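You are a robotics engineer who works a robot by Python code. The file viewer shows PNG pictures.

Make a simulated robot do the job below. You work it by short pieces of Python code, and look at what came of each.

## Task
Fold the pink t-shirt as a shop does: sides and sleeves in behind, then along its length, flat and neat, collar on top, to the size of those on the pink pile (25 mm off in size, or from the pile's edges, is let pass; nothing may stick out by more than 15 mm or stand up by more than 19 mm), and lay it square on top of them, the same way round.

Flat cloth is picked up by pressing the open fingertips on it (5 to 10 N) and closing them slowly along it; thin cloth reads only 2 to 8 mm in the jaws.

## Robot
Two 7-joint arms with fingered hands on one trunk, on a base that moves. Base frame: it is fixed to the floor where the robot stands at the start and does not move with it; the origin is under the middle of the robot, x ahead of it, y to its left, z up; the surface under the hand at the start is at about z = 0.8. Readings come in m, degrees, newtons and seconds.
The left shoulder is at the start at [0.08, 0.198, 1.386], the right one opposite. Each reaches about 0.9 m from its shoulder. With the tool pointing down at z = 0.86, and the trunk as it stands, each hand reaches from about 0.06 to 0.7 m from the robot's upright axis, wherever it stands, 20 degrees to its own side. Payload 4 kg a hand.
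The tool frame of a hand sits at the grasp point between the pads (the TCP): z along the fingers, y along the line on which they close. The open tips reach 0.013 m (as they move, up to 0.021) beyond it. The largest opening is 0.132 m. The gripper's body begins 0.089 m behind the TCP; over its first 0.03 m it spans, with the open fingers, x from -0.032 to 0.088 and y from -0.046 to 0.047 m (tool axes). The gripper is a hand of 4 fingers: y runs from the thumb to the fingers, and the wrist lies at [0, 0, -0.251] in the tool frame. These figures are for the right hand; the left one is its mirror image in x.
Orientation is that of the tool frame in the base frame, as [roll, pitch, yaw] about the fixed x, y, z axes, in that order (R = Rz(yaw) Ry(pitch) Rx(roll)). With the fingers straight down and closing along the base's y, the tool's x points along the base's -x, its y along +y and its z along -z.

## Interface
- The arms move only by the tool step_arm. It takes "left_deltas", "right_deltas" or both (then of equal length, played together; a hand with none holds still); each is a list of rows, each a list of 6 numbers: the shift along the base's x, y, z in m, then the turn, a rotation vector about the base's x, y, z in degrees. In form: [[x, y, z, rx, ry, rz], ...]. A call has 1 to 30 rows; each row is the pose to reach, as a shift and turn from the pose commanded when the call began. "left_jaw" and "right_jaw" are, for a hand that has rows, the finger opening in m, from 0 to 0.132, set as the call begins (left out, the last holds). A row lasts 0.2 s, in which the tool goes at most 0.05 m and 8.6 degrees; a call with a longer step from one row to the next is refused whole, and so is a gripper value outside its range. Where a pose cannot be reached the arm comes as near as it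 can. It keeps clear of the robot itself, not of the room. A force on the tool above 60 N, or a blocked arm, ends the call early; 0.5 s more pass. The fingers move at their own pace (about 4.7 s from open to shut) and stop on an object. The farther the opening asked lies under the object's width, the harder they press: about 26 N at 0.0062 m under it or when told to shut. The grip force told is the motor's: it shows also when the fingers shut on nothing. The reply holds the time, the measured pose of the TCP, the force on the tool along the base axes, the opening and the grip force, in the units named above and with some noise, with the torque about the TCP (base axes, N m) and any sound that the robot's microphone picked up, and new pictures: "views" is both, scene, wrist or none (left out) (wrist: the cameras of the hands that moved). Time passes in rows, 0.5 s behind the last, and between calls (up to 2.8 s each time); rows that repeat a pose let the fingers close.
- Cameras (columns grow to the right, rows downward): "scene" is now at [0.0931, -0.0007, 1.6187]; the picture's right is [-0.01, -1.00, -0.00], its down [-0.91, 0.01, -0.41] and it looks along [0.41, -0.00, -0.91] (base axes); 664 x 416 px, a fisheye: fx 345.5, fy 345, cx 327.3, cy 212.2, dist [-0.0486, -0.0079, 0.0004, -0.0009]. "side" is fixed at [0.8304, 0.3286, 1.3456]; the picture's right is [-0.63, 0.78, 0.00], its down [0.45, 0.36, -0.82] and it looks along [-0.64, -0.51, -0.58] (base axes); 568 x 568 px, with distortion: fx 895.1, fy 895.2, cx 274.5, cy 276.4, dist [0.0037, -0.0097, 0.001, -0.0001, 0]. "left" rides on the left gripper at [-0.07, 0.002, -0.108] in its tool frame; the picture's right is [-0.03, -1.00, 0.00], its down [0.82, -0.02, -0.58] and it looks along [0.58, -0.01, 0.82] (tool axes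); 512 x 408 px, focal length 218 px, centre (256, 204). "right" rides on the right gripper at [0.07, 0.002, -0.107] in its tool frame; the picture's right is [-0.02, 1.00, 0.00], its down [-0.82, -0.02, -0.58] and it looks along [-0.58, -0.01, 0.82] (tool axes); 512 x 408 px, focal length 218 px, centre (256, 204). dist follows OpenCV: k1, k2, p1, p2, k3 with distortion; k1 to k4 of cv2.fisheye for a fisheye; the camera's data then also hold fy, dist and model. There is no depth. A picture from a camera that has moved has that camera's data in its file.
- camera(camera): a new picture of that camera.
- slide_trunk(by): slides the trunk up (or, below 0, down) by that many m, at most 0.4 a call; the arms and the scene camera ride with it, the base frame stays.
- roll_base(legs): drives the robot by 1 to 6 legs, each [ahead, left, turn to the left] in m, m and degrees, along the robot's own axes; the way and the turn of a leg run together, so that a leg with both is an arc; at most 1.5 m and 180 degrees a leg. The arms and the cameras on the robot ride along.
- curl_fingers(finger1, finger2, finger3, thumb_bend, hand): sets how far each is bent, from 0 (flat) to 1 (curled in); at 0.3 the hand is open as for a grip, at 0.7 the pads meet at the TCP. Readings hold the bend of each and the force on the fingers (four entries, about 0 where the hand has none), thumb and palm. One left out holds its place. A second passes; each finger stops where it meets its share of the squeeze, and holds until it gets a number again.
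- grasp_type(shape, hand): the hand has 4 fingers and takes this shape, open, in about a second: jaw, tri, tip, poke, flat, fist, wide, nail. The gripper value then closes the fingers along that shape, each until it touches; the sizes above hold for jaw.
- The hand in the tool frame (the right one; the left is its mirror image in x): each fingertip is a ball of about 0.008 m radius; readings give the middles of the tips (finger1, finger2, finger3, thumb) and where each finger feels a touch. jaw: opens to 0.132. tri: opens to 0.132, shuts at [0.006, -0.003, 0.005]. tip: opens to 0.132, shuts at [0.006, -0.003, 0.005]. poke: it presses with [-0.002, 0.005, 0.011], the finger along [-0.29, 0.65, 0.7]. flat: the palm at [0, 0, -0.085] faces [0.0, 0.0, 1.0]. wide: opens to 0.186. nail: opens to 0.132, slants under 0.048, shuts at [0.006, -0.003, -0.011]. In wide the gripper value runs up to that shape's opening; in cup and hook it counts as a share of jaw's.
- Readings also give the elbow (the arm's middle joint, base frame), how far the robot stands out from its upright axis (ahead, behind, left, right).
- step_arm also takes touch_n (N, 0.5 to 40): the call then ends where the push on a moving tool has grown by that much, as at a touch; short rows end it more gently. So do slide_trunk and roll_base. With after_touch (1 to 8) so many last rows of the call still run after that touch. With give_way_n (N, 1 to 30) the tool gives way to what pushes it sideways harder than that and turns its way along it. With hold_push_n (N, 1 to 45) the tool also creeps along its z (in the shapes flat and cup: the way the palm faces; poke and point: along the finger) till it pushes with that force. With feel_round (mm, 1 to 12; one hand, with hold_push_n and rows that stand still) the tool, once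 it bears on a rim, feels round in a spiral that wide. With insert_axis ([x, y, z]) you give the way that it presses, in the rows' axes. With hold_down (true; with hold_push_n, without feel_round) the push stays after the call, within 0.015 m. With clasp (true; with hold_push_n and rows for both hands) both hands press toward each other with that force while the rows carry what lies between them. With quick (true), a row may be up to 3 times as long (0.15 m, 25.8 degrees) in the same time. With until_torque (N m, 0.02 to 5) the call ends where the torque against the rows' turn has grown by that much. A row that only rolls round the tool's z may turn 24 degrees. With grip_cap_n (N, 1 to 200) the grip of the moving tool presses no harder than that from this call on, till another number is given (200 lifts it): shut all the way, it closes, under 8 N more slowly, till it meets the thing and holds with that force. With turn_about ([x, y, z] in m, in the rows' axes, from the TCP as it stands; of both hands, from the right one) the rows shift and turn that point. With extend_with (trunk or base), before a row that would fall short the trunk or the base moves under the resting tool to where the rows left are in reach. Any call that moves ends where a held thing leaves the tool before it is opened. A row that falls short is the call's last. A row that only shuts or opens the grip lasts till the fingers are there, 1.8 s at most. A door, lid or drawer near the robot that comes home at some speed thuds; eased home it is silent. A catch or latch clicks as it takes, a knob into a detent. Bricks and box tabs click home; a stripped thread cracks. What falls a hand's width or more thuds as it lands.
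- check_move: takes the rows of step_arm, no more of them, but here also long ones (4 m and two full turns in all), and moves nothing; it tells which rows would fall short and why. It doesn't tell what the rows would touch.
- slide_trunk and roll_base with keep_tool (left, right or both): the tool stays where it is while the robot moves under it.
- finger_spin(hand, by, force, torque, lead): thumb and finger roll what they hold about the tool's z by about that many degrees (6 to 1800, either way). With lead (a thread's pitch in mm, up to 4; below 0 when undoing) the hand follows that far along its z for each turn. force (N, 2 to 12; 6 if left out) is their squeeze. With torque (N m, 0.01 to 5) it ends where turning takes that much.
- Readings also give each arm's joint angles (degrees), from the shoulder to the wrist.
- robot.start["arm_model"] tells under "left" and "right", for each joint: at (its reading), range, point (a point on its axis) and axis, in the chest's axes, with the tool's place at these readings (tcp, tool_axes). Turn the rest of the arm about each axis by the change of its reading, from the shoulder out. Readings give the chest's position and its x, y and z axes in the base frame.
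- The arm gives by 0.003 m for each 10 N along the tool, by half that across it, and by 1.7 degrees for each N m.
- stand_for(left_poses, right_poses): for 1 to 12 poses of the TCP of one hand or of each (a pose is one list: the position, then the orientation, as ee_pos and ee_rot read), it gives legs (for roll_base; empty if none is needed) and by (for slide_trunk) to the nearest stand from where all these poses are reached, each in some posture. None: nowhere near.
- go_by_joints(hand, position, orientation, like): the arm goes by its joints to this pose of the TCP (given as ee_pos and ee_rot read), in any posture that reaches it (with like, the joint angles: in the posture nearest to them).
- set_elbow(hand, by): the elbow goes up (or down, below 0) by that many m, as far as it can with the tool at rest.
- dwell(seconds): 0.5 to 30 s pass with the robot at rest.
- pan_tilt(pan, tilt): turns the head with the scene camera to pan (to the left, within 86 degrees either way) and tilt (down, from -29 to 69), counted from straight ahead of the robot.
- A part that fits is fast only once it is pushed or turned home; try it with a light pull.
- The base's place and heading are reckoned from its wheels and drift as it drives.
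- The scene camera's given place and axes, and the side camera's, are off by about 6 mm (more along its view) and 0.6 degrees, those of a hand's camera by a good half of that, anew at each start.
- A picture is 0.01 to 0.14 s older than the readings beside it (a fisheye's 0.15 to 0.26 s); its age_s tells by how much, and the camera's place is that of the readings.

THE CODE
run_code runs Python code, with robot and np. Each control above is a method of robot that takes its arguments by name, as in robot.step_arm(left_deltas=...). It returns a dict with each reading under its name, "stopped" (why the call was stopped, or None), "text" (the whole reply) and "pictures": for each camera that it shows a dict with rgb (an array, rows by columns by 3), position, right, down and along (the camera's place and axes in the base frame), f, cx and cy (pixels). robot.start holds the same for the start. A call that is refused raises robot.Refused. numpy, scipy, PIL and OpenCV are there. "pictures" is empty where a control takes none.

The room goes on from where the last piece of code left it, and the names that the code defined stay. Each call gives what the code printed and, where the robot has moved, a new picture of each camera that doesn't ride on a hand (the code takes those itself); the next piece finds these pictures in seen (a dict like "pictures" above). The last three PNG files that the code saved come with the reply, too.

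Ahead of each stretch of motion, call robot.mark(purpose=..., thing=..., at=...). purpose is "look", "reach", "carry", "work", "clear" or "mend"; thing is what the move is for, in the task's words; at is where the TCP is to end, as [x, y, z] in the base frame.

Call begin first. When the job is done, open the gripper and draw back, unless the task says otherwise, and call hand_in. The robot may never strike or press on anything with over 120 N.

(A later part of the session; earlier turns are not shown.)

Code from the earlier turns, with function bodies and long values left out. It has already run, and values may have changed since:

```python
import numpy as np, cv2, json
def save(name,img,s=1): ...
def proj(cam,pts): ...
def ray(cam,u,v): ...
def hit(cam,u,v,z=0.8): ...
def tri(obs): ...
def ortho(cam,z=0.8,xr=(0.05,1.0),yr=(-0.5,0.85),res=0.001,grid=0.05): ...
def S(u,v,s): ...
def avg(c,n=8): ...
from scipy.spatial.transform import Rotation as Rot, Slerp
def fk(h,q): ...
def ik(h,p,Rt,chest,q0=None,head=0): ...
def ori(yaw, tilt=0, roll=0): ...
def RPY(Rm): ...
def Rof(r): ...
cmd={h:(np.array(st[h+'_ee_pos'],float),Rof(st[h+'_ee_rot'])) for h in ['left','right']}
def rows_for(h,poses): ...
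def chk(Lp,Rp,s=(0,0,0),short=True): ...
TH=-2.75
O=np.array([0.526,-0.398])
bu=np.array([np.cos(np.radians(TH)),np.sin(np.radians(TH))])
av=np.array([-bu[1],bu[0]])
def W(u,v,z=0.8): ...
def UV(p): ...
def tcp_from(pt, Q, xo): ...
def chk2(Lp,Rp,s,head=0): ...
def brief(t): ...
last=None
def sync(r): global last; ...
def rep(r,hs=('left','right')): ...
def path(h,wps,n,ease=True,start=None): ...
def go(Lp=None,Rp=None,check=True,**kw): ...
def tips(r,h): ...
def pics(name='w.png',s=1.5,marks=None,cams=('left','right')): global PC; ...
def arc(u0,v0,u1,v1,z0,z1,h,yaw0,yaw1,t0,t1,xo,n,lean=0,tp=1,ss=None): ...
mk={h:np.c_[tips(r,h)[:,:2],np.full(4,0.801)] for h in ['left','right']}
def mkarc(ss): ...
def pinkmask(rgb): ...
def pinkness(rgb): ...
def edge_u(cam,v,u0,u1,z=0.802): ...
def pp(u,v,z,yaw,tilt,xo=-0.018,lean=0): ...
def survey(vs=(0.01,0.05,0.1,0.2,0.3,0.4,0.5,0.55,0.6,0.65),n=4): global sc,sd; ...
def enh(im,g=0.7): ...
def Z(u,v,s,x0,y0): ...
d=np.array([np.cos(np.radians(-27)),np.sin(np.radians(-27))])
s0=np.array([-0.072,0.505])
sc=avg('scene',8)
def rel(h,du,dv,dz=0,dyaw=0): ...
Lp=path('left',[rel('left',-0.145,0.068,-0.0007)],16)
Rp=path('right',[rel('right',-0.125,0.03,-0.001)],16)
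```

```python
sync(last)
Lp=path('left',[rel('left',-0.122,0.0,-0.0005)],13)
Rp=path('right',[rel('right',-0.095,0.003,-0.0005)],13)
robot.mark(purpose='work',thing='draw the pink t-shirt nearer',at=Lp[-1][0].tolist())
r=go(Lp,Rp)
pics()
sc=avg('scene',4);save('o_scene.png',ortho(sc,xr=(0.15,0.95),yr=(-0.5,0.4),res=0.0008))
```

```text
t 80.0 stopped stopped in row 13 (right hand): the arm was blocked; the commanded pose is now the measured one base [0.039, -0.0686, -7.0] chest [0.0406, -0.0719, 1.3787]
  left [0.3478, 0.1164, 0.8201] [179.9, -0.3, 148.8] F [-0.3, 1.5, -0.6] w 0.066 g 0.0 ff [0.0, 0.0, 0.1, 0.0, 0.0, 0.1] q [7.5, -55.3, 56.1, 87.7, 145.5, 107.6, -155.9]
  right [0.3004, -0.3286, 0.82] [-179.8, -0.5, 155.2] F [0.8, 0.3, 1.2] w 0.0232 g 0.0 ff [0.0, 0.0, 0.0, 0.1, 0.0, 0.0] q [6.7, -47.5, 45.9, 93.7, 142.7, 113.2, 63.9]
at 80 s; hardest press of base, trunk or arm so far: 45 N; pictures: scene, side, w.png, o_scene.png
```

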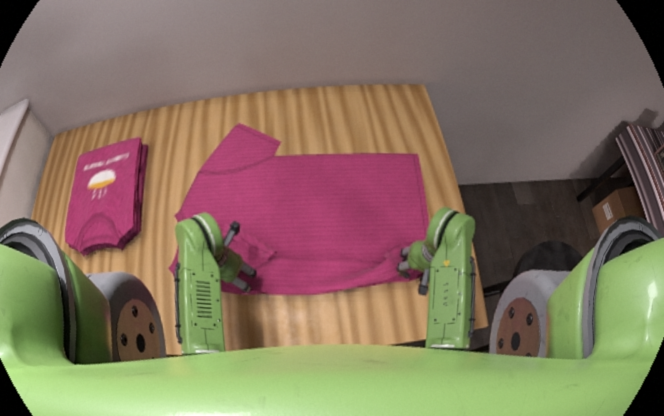

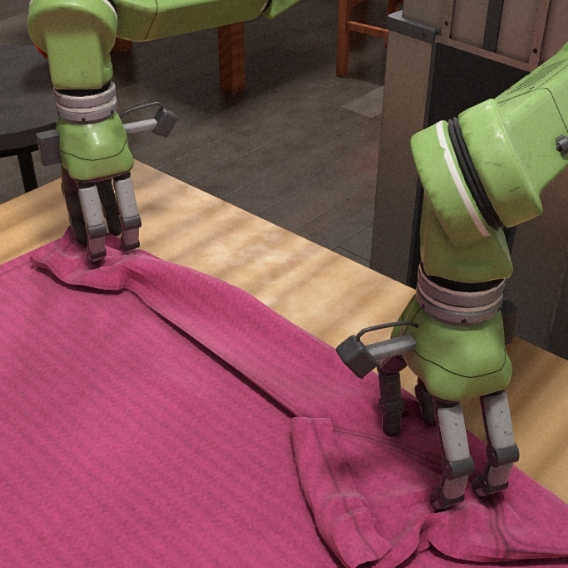

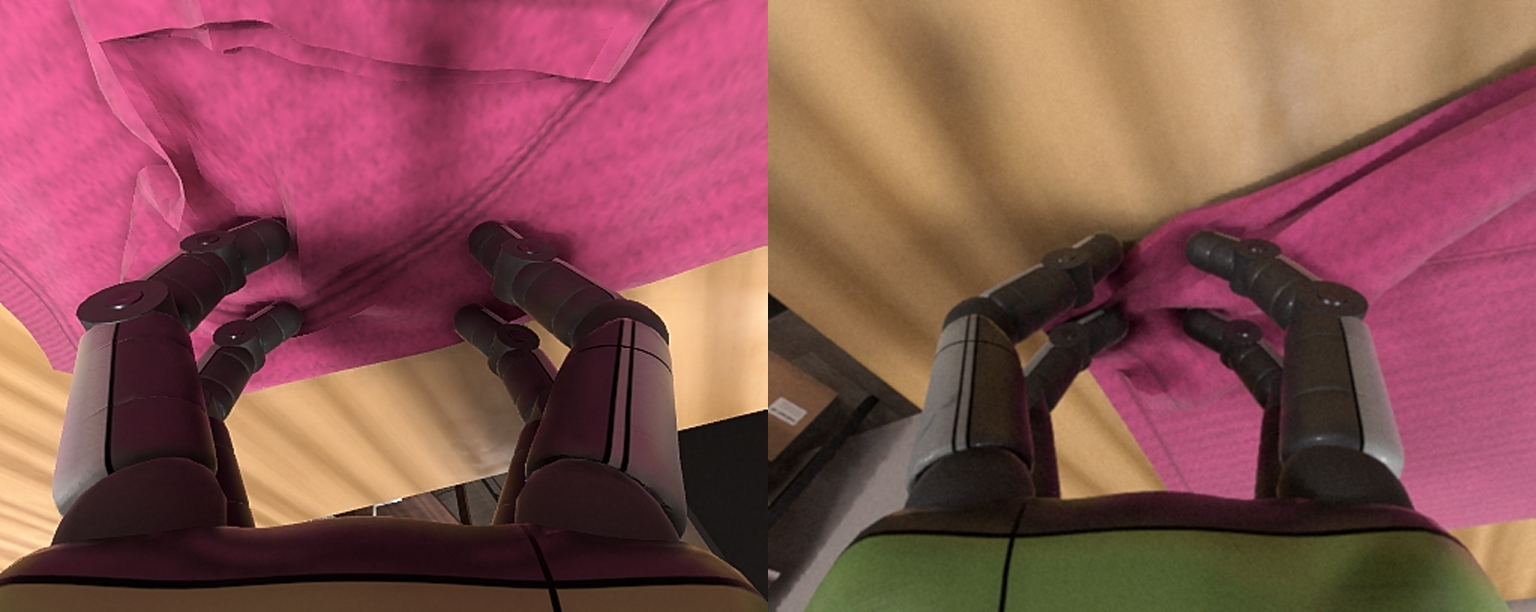

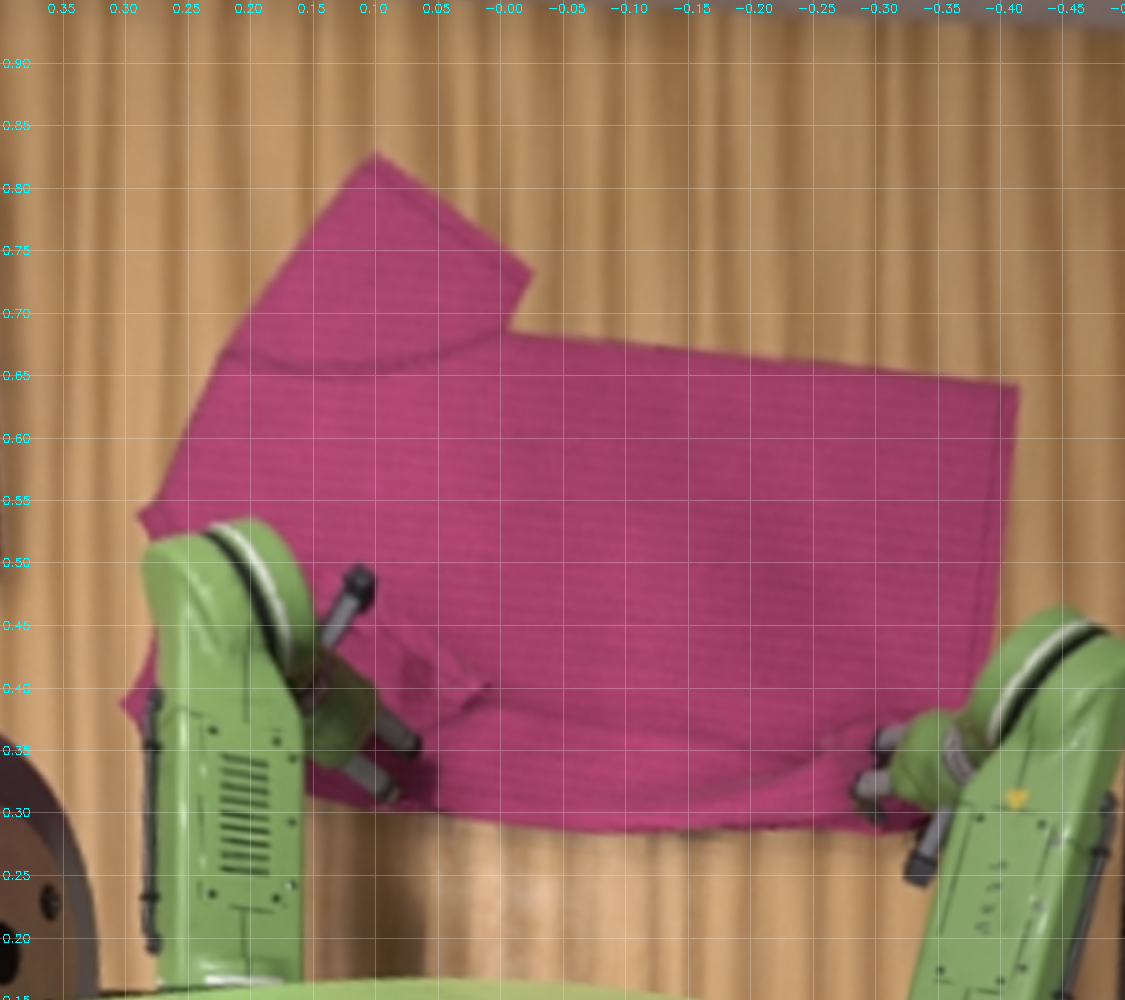

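```python
sync(last)
def px(x,y,z,yaw,tilt=0,xo=-0.018,roll=0):
    Q=ori(yaw,tilt,roll);return (tcp_from((x,y,z),Q,xo),Q)
tl=tips(last,'left');c0=(tl[0]+tl[3])/2;print(c0)
d=np.array([np.cos(np.radians(-33)),np.sin(np.radians(-33))])
Lp=path('left',[px(*(c0[:2]+0.003*d),0.826,-32,6)],3)
Lp+=path('left',[px(*(c0[:2]+0.03*d),0.8245,-33,14),px(*(c0[:2]+0.10*d),0.8235,-33,14)],11,start=Lp[-1])
p,Q=cmd['right']
Rp=path('right',[(p+[0.003,0.002,0.02],Q)],3)
Rp+=path('right',[(p+[0.03,0.012,0.06],ori(-20)),(p+[0.07,0.02,0.085],ori(-12))],11,start=Rp[-1])
robot.mark(purpose='mend',thing='brush the folded-back cuff of the pink t-shirt open',at=Lp[-1][0].tolist())
r=go(Lp,Rp)
print(tips(r,'left')[:,2])
pics()
```

```text
[0.364  0.1067 0.8141]
t 83.5 stopped None base [0.039, -0.0686, -7.0] chest [0.0415, -0.0721, 1.3785]
  left [0.4347, 0.0608, 0.8333] [-180.0, -13.9, 147.0] F [-0.5, 0.9, 1.0] w 0.066 g 0.2 ff [0.0, 0.1, 0.0, 0.0, 0.0, 0.0] q [-7.1, -27.5, 61.2, 57.1, 127.9, 130.8, -156.8]
  right [0.3708, -0.3087, 0.9042] [180.0, -0.3, 167.9] F [-0.8, -0.3, -0.7] w 0.023 g 0.1 ff [0.0, 0.0, 0.0, 0.1, 0.0, 0.0] q [-0.7, -43.0, 61.9, 86.7, 130.2, 134.2, 46.0]
[0.8237 0.8327 0.8327 0.8224]
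at 84 s; hardest press of base, trunk or arm so far: 45 N; pictures: scene, side, w.png
```

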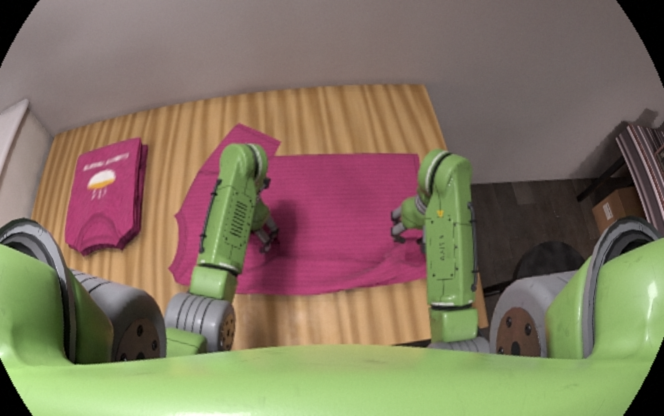

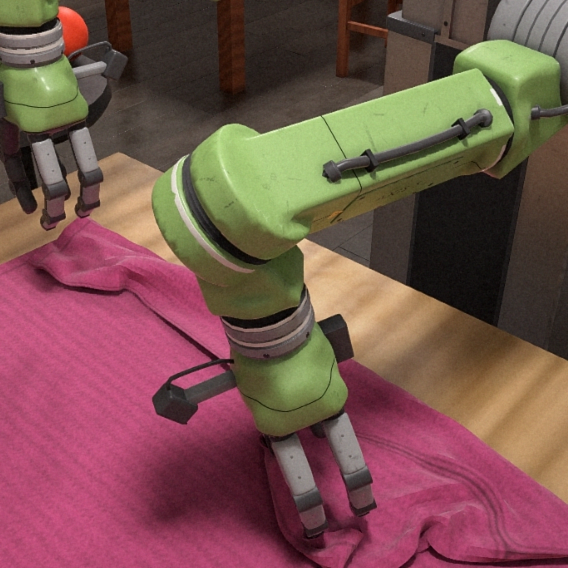

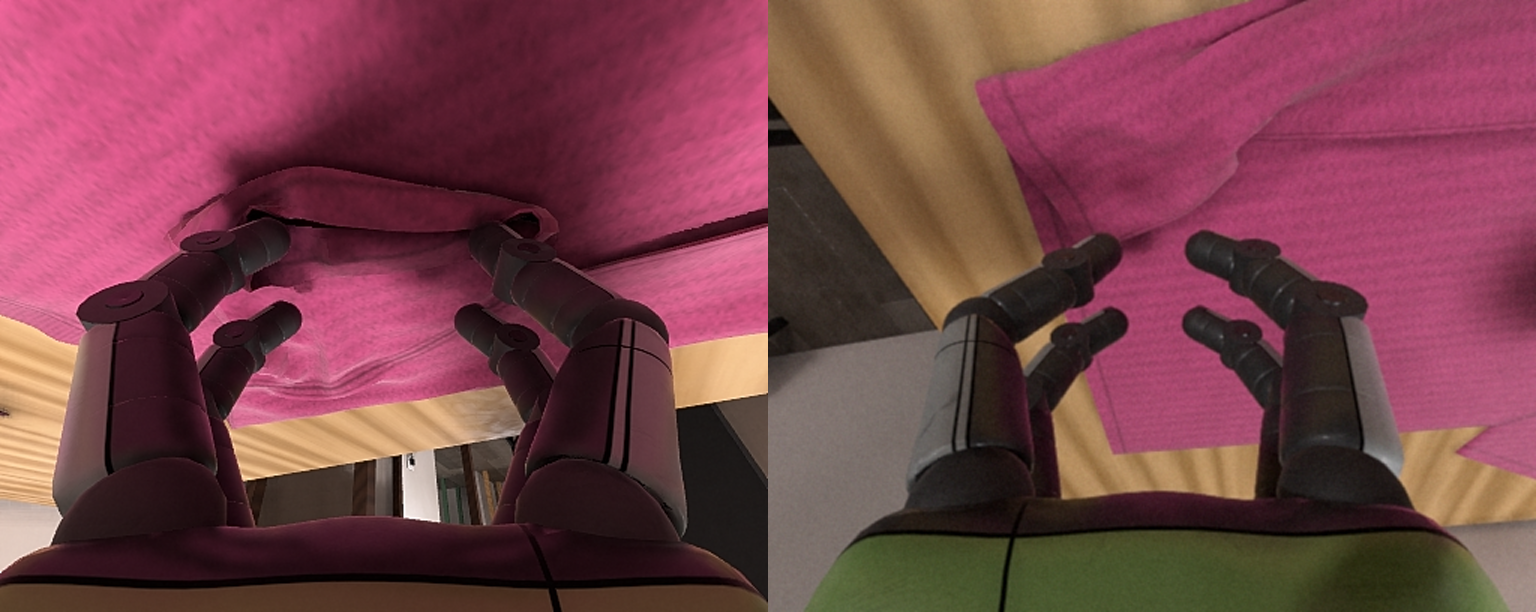

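```python
Lp=path('left',[px(*(c0[:2]+0.125*d),0.825,-33,4),px(*(c0[:2]+0.152*d),0.826,-33,-2)],8)
robot.mark(purpose='mend',thing='brush the folded-back cuff of the pink t-shirt open',at=Lp[-1][0].tolist())
r=go(Lp,None)
print(tips(r,'left')[:,2])
pics(cams=('left',),s=2)
```

```text
t 85.7 stopped None base [0.039, -0.0686, -7.0] chest [0.0417, -0.0722, 1.3785]
  left [0.4768, 0.0337, 0.8299] [180.0, 2.0, 147.1] F [-0.7, 1.1, 0.6] w 0.066 g 0.0 ff [0.0, 0.2, 0.1, 0.0, 0.0, 0.1] q [-6.0, -28.2, 53.9, 68.5, 143.6, 112.8, -146.7]
[0.8251 0.8244 0.8242 0.8242]
at 86 s; hardest press of base, trunk or arm so far: 45 N; pictures: scene, side, w.png
```

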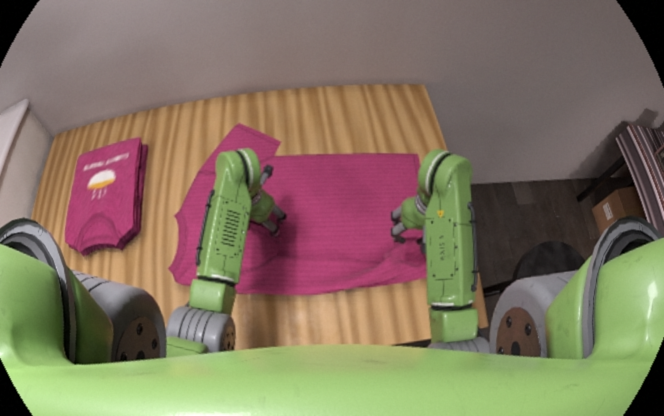

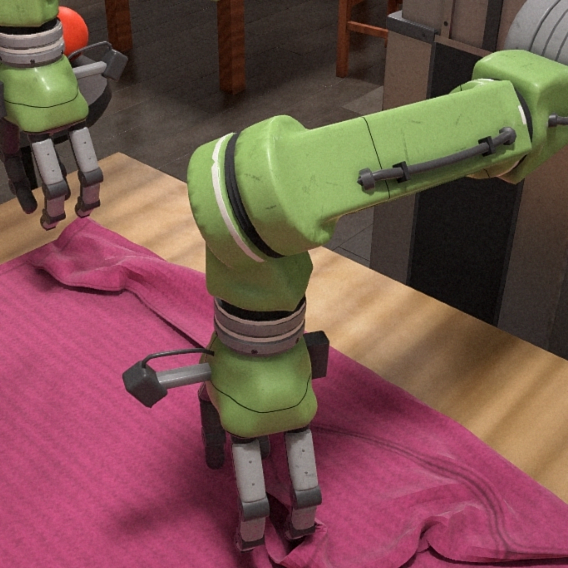

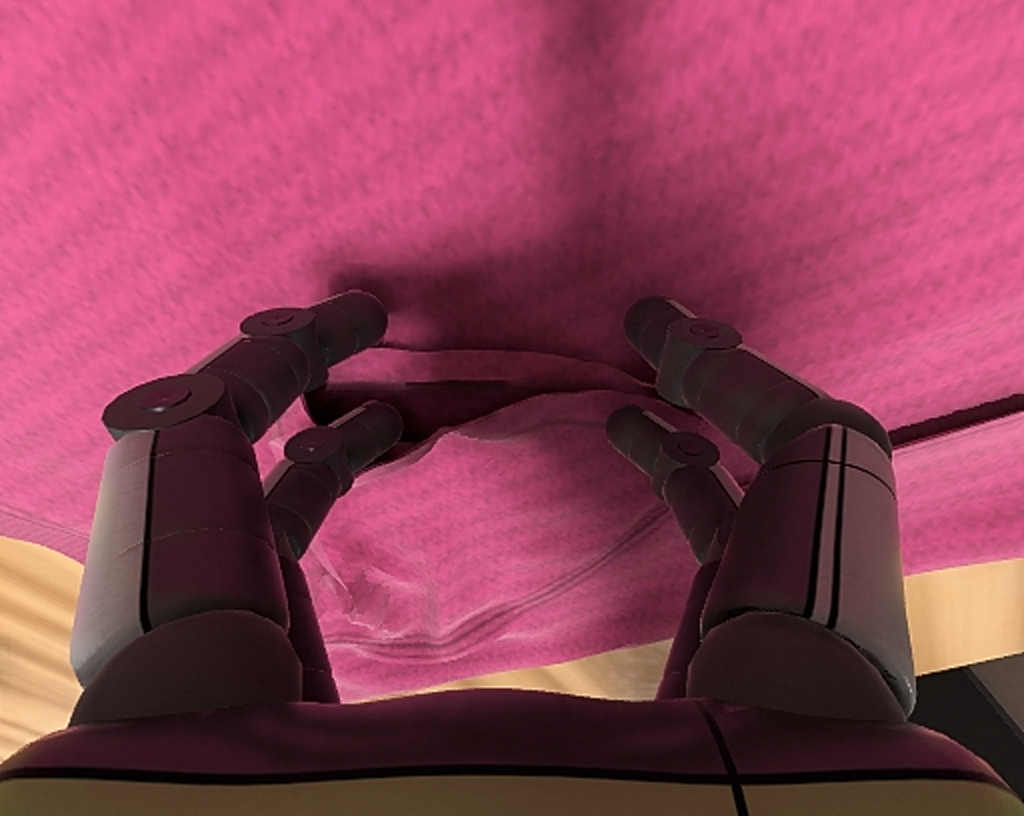

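```python
Lp=path('left',[px(*(c0[:2]+0.175*d),0.823,-33,-2),px(*(c0[:2]+0.205*d),0.824,-33,-2)],7)
Lp+=path('left',[px(*(c0[:2]+0.225*d),0.86,-33,0),px(0.60,0.02,0.93,-35,0)],8,start=Lp[-1])
robot.mark(purpose='mend',thing='brush the folded-back cuff of the pink t-shirt open',at=Lp[-1][0].tolist())
r=go(Lp,None)
L=avg('left',2);sc=avg('scene',6);sd=avg('side',3)
save('z.png',enh(cv2.resize(L['rgb'],None,fx=2.5,fy=2.5,interpolation=cv2.INTER_CUBIC),0.8))
save('z2.png',enh(cv2.resize(sd['rgb'][200:],None,fx=2.5,fy=2.5,interpolation=cv2.INTER_CUBIC),0.9))
save('o_scene.png',ortho(sc,xr=(0.15,0.95),yr=(-0.5,0.4),res=0.0008))
```

```text
t 89.6 stopped None base [0.039, -0.0686, -7.0] chest [0.0424, -0.0722, 1.3785]
  left [0.5856, 0.0299, 0.9347] [-179.8, 0.2, 145.1] F [-0.3, 1.5, -0.8] w 0.066 g 0.1 ff [0.0, 0.0, 0.0, 0.0, 0.0, 0.0] q [-3.6, -5.8, 61.8, 48.2, 132.7, 130.9, -161.8]
at 90 s; hardest press of base, trunk or arm so far: 45 N; pictures: scene, side, z.png, z2.png, o_scene.png
```

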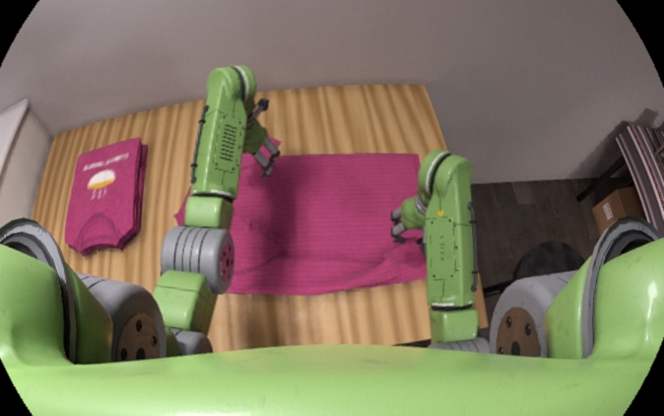

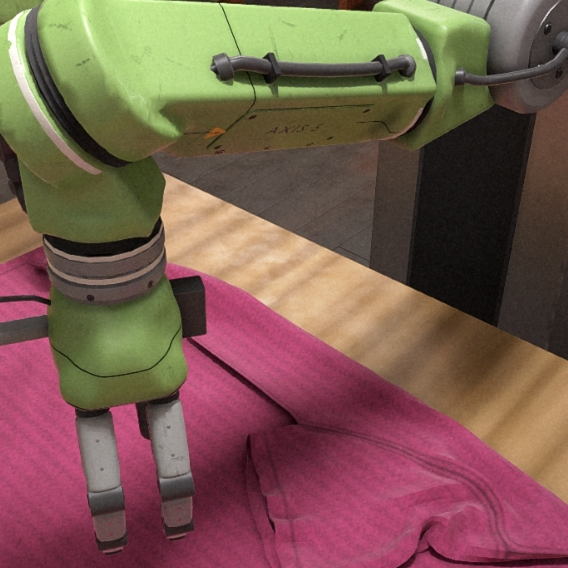

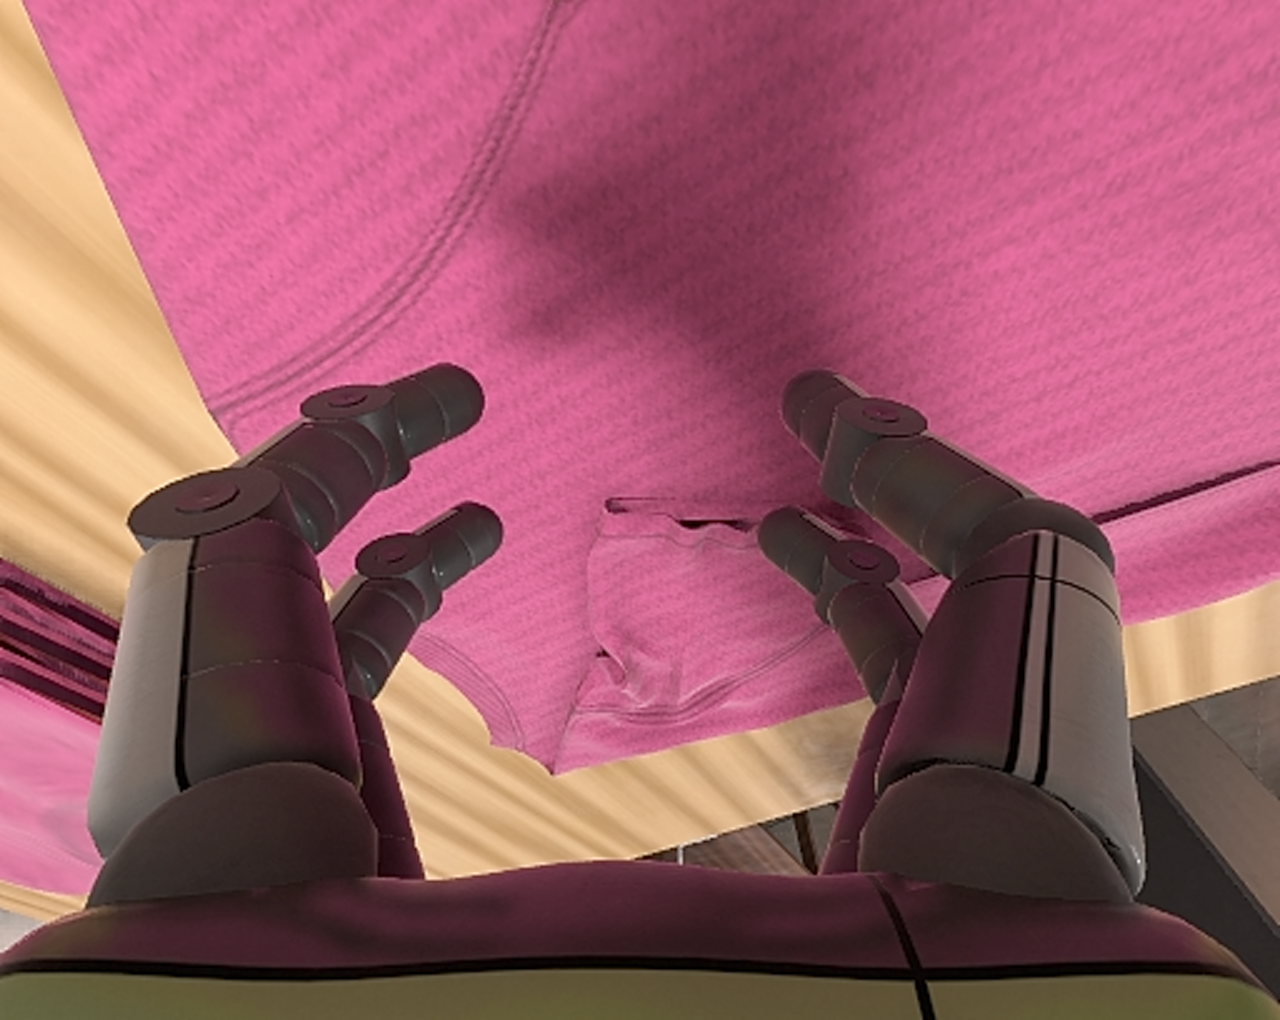

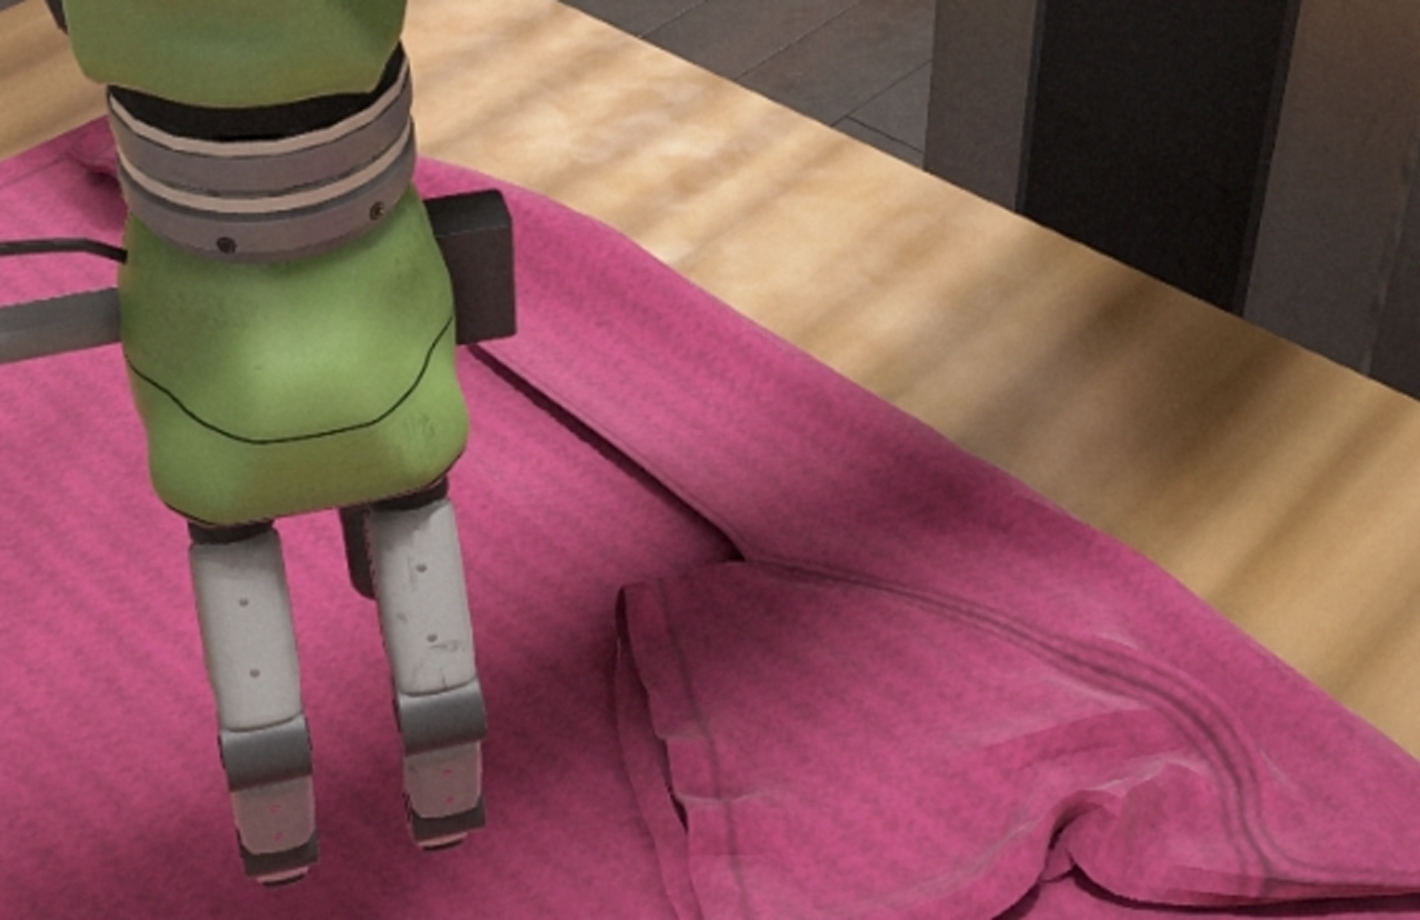

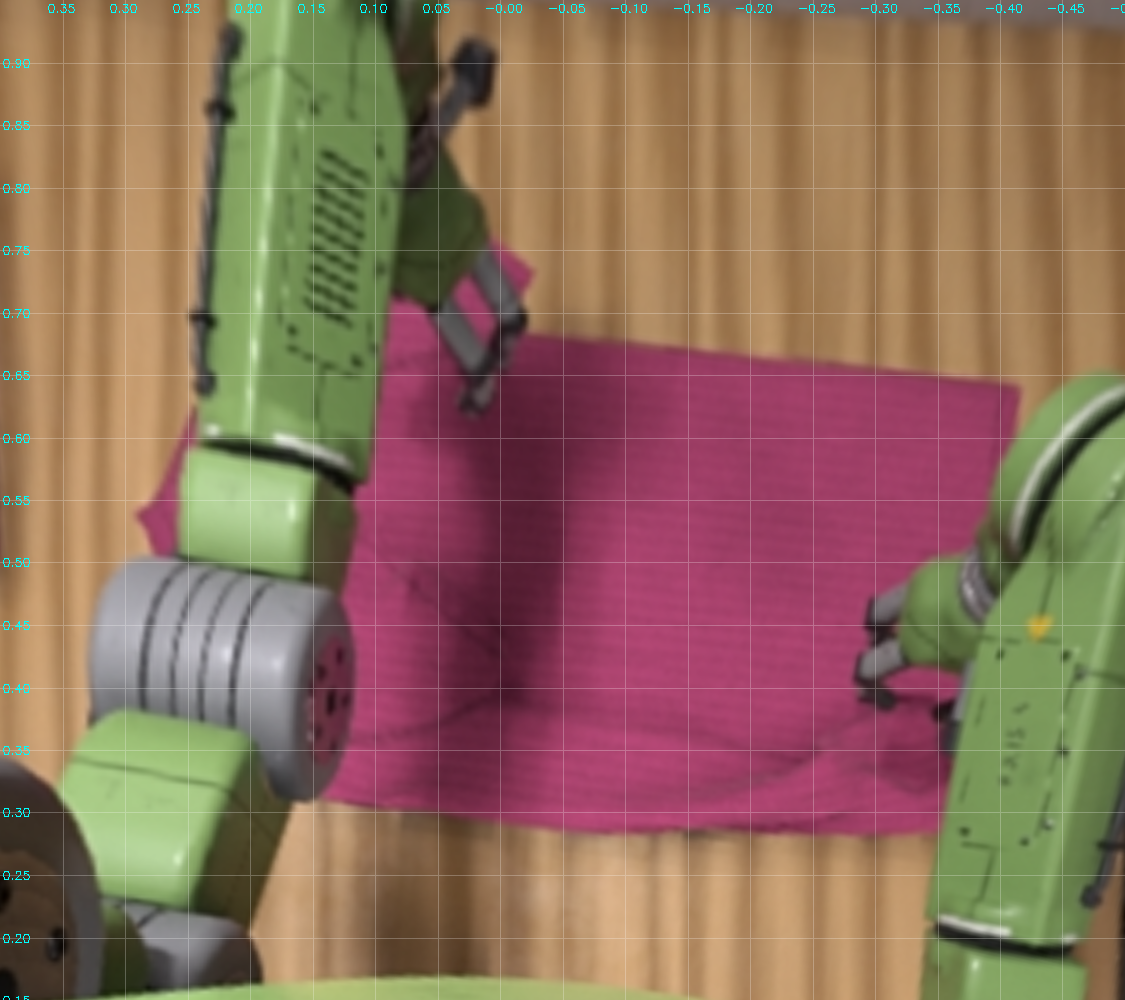

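```python
for n,(u,v) in dict(foldtop=(555,773),collar=(492,745),tip=(608,500)).items():
    print(n,hit(L,*S(u,v,2.5),z=0.804))
def setframe(o,th):
    global O,TH,bu,av
    O=np.array(o);TH=th;bu=np.array([np.cos(np.radians(TH)),np.sin(np.radians(TH))]);av=np.array([-bu[1],bu[0]])
setframe((0.3965,-0.388),-5.6)
for n,p in dict(hemF=(0.641,-0.415),apF=(0.686,-0.005),lowF=(0.733,-0.027),tipF=(0.829,0.10),colF=(0.539,0.290),colN=(0.387,0.303)).items(): print(n,UV(p))
def pq(u,v,z,yaw,roll,tilt=0):
    # pinch centre between the four tips; roll<0: wrist goes toward tool +y
    Q=ori(yaw,tilt,roll);return (tcp_from(W(u,v,z),Q,0.0),Q)
print(pq(0,0,0.8,90,-45)[1][:,2])
def fararc(ss,uL0,vL0,uL1,uR0,vR0,uR1):
    Lp=[];Rp=[]
    for s in ss:
        a=np.pi*s;k=(1-np.cos(a))/2
        Lp.append(pq(uL0+(uL1-uL0)*k,vL0,0.811+0.037*k+0.135*np.sin(a),TH+90-32+64*s,-45*s))
        Rp.append(pq(uR0+(uR1-uR0)*k,vR0,0.811+0.027*k+0.045*np.sin(a),TH+90,-45*s))
    return Lp,Rp
La,Ra=fararc(np.arange(0,9)/8,0.316,0.50,-0.032,0.204,0.03,0.070)
def simulate(h,poses,stand,q0=None):
    bx,by,hd,dz=stand;ch=np.array([bx,by,1.386+dz]);q=np.array(last[h+'_joint angles'] if q0 is None else q0,float);out=[]
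    for p,Q in poses:
        q,e,a=ik(h,p,Q,ch,q,hd);out.append((q.copy(),e,a))
    return out
def risk(q): return 0.168*max(np.sin(np.radians(-q[1])),0)*np.sin(np.radians(q[0]))
for stand in [(0.04,-0.072,-7,-0.15),(0.08,-0.13,-3,-0.1),(0.12,-0.13,-3,-0.05),(0.12,-0.13,-3,0),(0.14,-0.15,-3,0),(0.1,-0.15,0,-0.1)]:
    print(stand)
    for h,PP in [('left',La),('right',Ra)]:
        o=simulate(h,PP,stand)
        print('  ',h,'err %.0f'%max(e for q,e,a in o),'risk',np.round([risk(q)*1000 for q,e,a in o]),'first',np.round(o[0][0]),'last',np.round(o[-1][0]))
```

```text
foldtop [0.3253 0.2842 0.804 ]
collar [0.3831 0.2995 0.804 ]
tip [0.5184 0.094  0.804 ]
hemF [ 0.246 -0.003]
apF [0.2507 0.4094]
lowF [0.2997 0.3921]
tipF [0.3828 0.5279]
colF [0.0757 0.6887]
colN [-0.0769  0.6868]
[ 0.7071 -0.     -0.7071]
(0.04, -0.072, -7, -0.15)
   left err 0 risk [  0.   0.   0.   0.   4.   4.  -5. -31. -58.] first [  4.  62.   3.  23. 147. 106. -68.] last [-30. -43.  16. 139. 106. 107.  22.]
   right err 1 risk [ 0.  0.  1.  4.  8. 13. 18. 23.  8.] first [  4.  15.  51.  36. 134. 128. -51.] last [ 12. -13. -12. 144. 163.  89. -38.]
(0.08, -0.13, -3, -0.1)
   left err 0 risk [  0.   0.   0.   2.  11.  19.  20.   3. -41.] first [  5.  48.  12.  26. 147. 105. -72.] last [-18. -53.  11. 137. 123.  78.  31.]
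   right err 0 risk [0. 2. 3. 4. 6. 7. 8. 8. 7.] first [  3.  -3.  56.  46. 136. 125. -44.] last [  4. -42.  12. 131. 163.  65. -19.]
(0.12, -0.13, -3, -0.05)
   left err 0 risk [  0.   0.   0.   7.  18.  27.  30.   0. -79.] first [  5.  33.  21.  32. 148. 104. -72.] last [-34. -58.  10. 130. 114.  77.  55.]
   right err 3 risk [ 2.  3.  5.  7.  8. 10. 12.  8.  2.] first [  3. -11.  54.  53. 140. 118. -40.] last [  1. -37. -12. 137. 163.  51. -10.]
(0.12, -0.13, -3, 0)
   left err 0 risk [  0.   0.   0.   6.  16.  26.  29.   0. -75.] first [  5.  43.   7.  25. 154.  89. -65.] last [-34. -54.   7. 121. 114.  71.  63.]
   right err 3 risk [ 1.  3.  4.  6.  8. 10. 11.  4. -0.] first [  3.  -7.  44.  51. 145. 108. -35.] last [ -0. -35. -12. 127. 163.  41.  -4.]
(0.14, -0.15, -3, 0)
   left err 1 risk [  0.   0.   1.  12.  27.  45.  49.  41. -50.] first [  7.  32.  17.  30. 151.  95. -70.] last [-24. -47. -15. 133. 117.  60.  61.]
   right err 0 risk [  1.   1.   1.   0.  -1.  -3.  -6. -10. -15.] first [  1. -12.  47.  55. 145. 109. -33.] last [ -6. -60.  28. 105. 159.  34.   8.]
(0.1, -0.15, 0, -0.1)
   left err 0 risk [  0.   0.   0.   3.  12.  22.  28.  18. -29.] first [  3.  43.  17.  29. 146. 108. -75.] last [-12. -56.  10. 139. 130.  69.  27.]
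   right err 0 risk [ 3.  4.  5.  6.  7.  6.  5.  2. -0.] first [  4. -12.  63.  50. 135. 126. -43.] last [ -0. -64.  37. 119. 160.  55.  -7.]
at 90 s; hardest press of base, trunk or arm so far: 45 N; pictures: none, as the robot has not moved
```

```python
def fararc(ss,uL0,vL0,uL1,uR0,vR0,uR1,leanR=0,leanL=0,rollend=-45):
    Lp=[];Rp=[]
    for s in ss:
        a=np.pi*s;k=(1-np.cos(a))/2
        Lp.append(pq(uL0+(uL1-uL0)*k,vL0,0.811+0.037*k+0.135*np.sin(a),TH+90-32+64*s,rollend*s,-leanL*np.sin(a)))
        Rp.append(pq(uR0+(uR1-uR0)*k,vR0,0.811+0.027*k+0.045*np.sin(a),TH+90,rollend*s,leanR*s))
    return Lp,Rp
for stand,lr,ll in [((0.043,-0.072,-7.1,-0.12),10,0),((0.043,-0.072,-7.1,-0.12),15,0),((0.043,-0.072,-7.1,-0.15),15,0),((0.05,-0.11,-5,-0.12),8,8),((0.06,-0.11,-5,-0.1),8,8),((0.06,-0.10,-7,-0.1),8,8)]:
    La,Ra=fararc(np.arange(0,9)/8,0.318,0.50,-0.032,0.204,0.03,0.070,lr,ll)
    print(stand,lr,ll)
    for h,PP in [('left',La),('right',Ra)]:
        o=simulate(h,PP,stand)
        print('  ',h,'err %.0f'%max(e for q,e,a in o),'risk',np.round([risk(q)*1000 for q,e,a in o]),'first',np.round(o[0][0]),'last',np.round(o[-1][0]),'elbow z %.2f'%min(fk(h,q)[2][3][2]+1.386+stand[3] for q,e,a in o))
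```

```text
(0.043, -0.072, -7.1, -0.12) 10 0
   left err 1 risk [  0.   0.   0.   0.   2.   3.  -5. -29. -55.] first [  4.  72. -12.  19. 152.  94. -63.] last [-31. -40.   6. 140. 108. 102.  28.] elbow z 0.95
   right err 0 risk [0. 0. 1. 2. 4. 6. 7. 8. 9.] first [  4.  15.  46.  38. 137. 123. -48.] last [  4. -47.  41. 110. 158.  68. -28.] elbow z 0.98
(0.043, -0.072, -7.1, -0.12) 15 0
   left err 1 risk [  0.   0.   0.   0.   2.   3.  -5. -29. -55.] first [  4.  72. -12.  19. 152.  94. -63.] last [-31. -40.   6. 140. 108. 102.  28.] elbow z 0.95
   right err 0 risk [ 0.  0.  1.  2.  2.  2.  1. -0. -1.] first [  4.  15.  46.  38. 137. 123. -48.] last [ -0. -48.  41. 109. 150.  67. -23.] elbow z 0.98
(0.043, -0.072, -7.1, -0.15) 15 0
   left err 0 risk [  0.   0.   0.   0.   4.   5.  -6. -32. -60.] first [  4.  60.   4.  23. 146. 107. -68.] last [-31. -44.  16. 140. 106. 108.  23.] elbow z 0.94
   right err 0 risk [ 0.  0.  1.  2.  2.  2.  1. -0. -1.] first [  4.  14.  52.  36. 134. 128. -51.] last [ -0. -49.  45. 112. 149.  73. -26.] elbow z 0.96
(0.05, -0.11, -5, -0.12) 8 8
   left err 0 risk [  0.   0.   0.   0.   2.   2.  -1. -15. -38.] first [  5.  72. -12.  19. 152.  94. -66.] last [-19. -43.   6. 142. 119.  89.  25.] elbow z 0.95
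   right err 0 risk [ 0.  0.  1.  1.  1. -0. -2. -4. -5.] first [  2.   9.  51.  41. 136. 125. -46.] last [ -2. -51.  41. 112. 153.  67. -17.] elbow z 0.99
(0.06, -0.11, -5, -0.1) 8 8
   left err 0 risk [  0.   0.   0.   0.   3.   3.  -2. -19. -46.] first [  5.  61.  -2.  21. 151.  97. -67.] last [-22. -47.   9. 137. 119.  85.  32.] elbow z 0.98
   right err 0 risk [ 0.  0.  1.  1.  1.  0. -1. -3. -5.] first [  3.   6.  50.  43. 138. 123. -44.] last [ -2. -52.  39. 111. 154.  62. -15.] elbow z 1.01
(0.06, -0.1, -7, -0.1) 8 8
   left err 0 risk [  0.   0.   0.   1.   4.   4.  -3. -24. -53.] first [  6.  54.   6.  24. 149. 101. -68.] last [-25. -50.  12. 136. 116.  88.  35.] elbow z 0.99
   right err 0 risk [ 0.  0.  0.  0. -0. -1. -2. -3. -4.] first [  1.   9.  48.  41. 138. 122. -45.] last [ -2. -51.  39. 110. 156.  63. -18.] elbow z 1.00
at 90 s; hardest press of base, trunk or arm so far: 45 N; pictures: none, as the robot has not moved
```

```python
sync(last)
gL=pq(0.3287,0.493,0.985,TH+90-31.4,0);gR=pq(0.218,0.026,0.985,TH+90,0)
Lp=path('left',[gL],15);Rp=path('right',[((0.50,-0.345,0.955),ori(36)),gR],15)
for h,PP in [('left',Lp),('right',Rp)]:
    o=simulate(h,PP[::2],(0.043,-0.072,-7.1,-0.008));print(h,max(e for q,e,a in o),np.round([risk(q)*1000 for q,e,a in o]))
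robot.mark(purpose='reach',thing='far cuff and far hem corner of the pink t-shirt',at=[gL[0][0],gL[0][1],0.817])
r=go(Lp,Rp,left_jaw=0.032,right_jaw=0.032)
r=robot.slide_trunk(by=-0.14);sync(r);rep(r)
mk={h:np.c_[tips(r,h)[:,:2],np.full(4,0.802)] for h in ['left','right']}
pics(marks=mk)
```

```text
left 0.0003847566182096866 [-1. -0. -0. -0.  0.  0.  0.  0.]
right 5.1177369847864704e-05 [-1.  1.  2.  2.  1.  0.  0.  0.]
Traceback (most recent call last):
  File "code39", line 8, in <module>
    r=go(Lp,Rp,left_jaw=0.032,right_jaw=0.032)
  File "code11", line 22, in go
    r=robot.step_arm(**a,**kw)
Refused: row 9 steps farther than a row can; nothing moved
at 90 s; hardest press of base, trunk or arm so far: 45 N; pictures: scene, side
```

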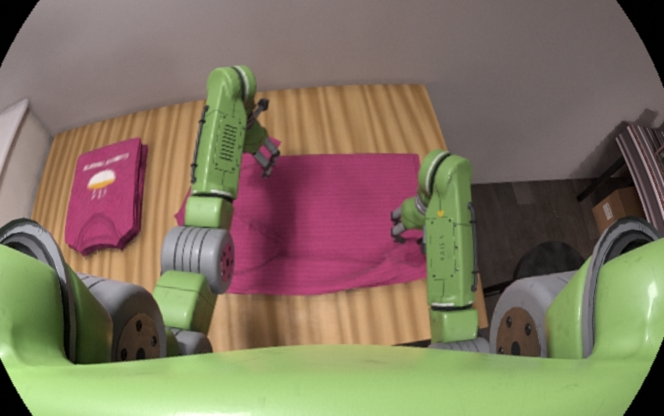

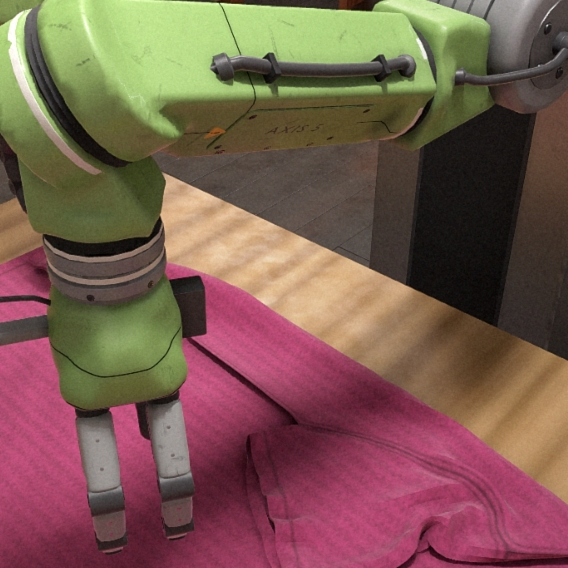

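```python
Lp=path('left',[gL],18);Rp=path('right',[((0.50,-0.345,0.955),ori(36)),gR],18)
robot.mark(purpose='reach',thing='far cuff and far hem corner of the pink t-shirt',at=[gL[0][0],gL[0][1],0.817])
r=go(Lp,Rp,left_jaw=0.032,right_jaw=0.032)
r=robot.slide_trunk(by=-0.14);sync(r);rep(r)
mk={h:np.c_[tips(r,h)[:,:2],np.full(4,0.802)] for h in ['left','right']}
pics(marks=mk)
```

```text
t 93.8 stopped None base [0.039, -0.0686, -7.0] chest [0.0449, -0.0725, 1.3785]
  left [0.7741, 0.0703, 0.9901] [179.8, -0.2, -127.2] F [-0.2, 1.8, 0.0] w 0.0315 g 0.2 ff [0.0, 0.0, 0.0, 0.1, 0.1, 0.1] q [3.2, 66.8, 1.3, 21.2, 145.2, 108.7, -68.2]
  right [0.616, -0.3836, 0.9899] [180.0, 0.1, -95.7] F [-1.0, 0.9, -0.3] w 0.0305 g 0.0 ff [0.1, 0.1, 0.1, 0.1, 0.0, 0.0] q [4.5, 17.2, 59.2, 25.9, 134.5, 127.8, -51.5]
t 96.2 stopped None base [0.039, -0.0686, -7.0] chest [0.0447, -0.0725, 1.2398]
  left [0.7745, 0.0707, 0.8503] [179.9, -0.2, -127.3] F [-0.2, 0.5, 1.0] w 0.0315 g 0.1 ff [0.1, 0.0, 0.0, 0.0, 0.0, 0.0] q [3.2, 67.9, -0.9, 22.3, 145.3, 108.5, -68.2]
  right [0.6163, -0.3835, 0.8499] [180.0, 0.1, -95.7] F [-0.5, 0.2, -0.6] w 0.0305 g 0.2 ff [0.0, 0.1, 0.0, 0.0, 0.0, 0.0] q [4.4, 17.3, 59.9, 24.3, 135.3, 126.7, -50.7]
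at 96 s; hardest press of base, trunk or arm so far: 45 N; pictures: scene, side, w.png
```

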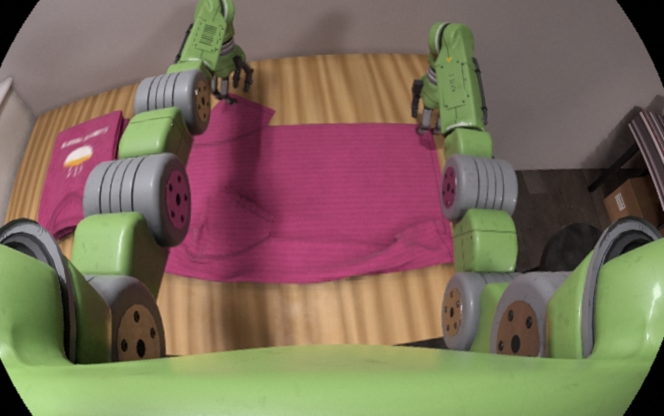

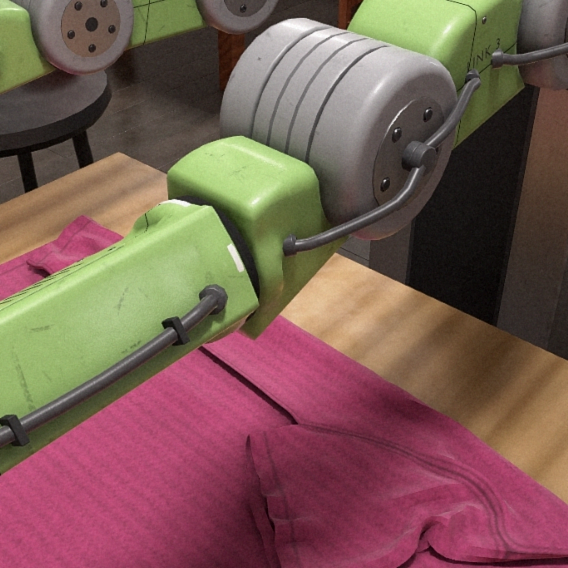

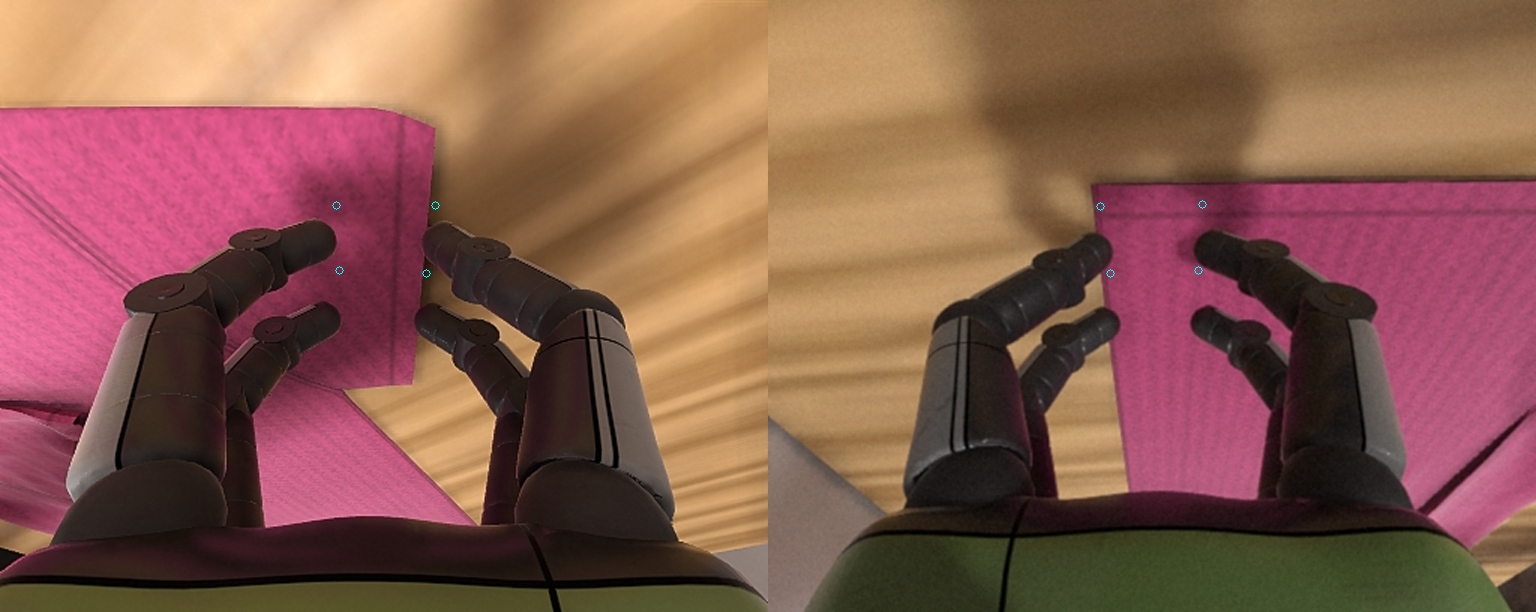

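```python
mk={h:tips(last,h) for h in ['left','right']}
ims=[]
for c in ['left','right']:
    cam=avg(c,3);im=enh(cv2.resize(cam['rgb'][110:250,170:340],None,fx=4.5,fy=4.5,interpolation=cv2.INTER_CUBIC),0.6)
    for p in mk[c]:
        u,v=proj(cam,p);rad=0.008*cam['f']/((p-cam['position'])@cam['along'])
        cv2.circle(im,(int((u-170+.5)*4.5),int((v-110+.5)*4.5)),int(rad*4.5),(0,255,255),1)
    ims.append(im)
save('z.png',np.hstack(ims))
for u,v in [(435,128),(429,205),(421,275),(412,384)]: p=hit(PC['left'],*S(u,v,1.5),z=0.802);print('cuff',p,UV(p))
for u,v in [(1091,184),(1102,273),(1126,490),(1400,183)]: p=hit(PC['right'],*S(u-768,v,1.5),z=0.802);print('hem',p,UV(p))
```

```text
cuff [0.8216 0.0996 0.802 ] [0.3755 0.5268]
cuff [0.8025 0.0731 0.802 ] [0.3591 0.4985]
cuff [0.7789 0.0426 0.802 ] [0.3385 0.4659]
cuff [ 0.7268 -0.0284  0.802 ] [0.2937 0.3901]
hem [ 0.6408 -0.4144  0.802 ] [ 0.2457 -0.0024]
hem [ 0.6458 -0.3678  0.802 ] [0.2461 0.0444]
hem [ 0.6739 -0.1285  0.802 ] [0.2507 0.2853]
hem [ 0.5002 -0.3972  0.802 ] [0.1041 0.0009]
at 96 s; hardest press of base, trunk or arm so far: 45 N; pictures: z.png
```

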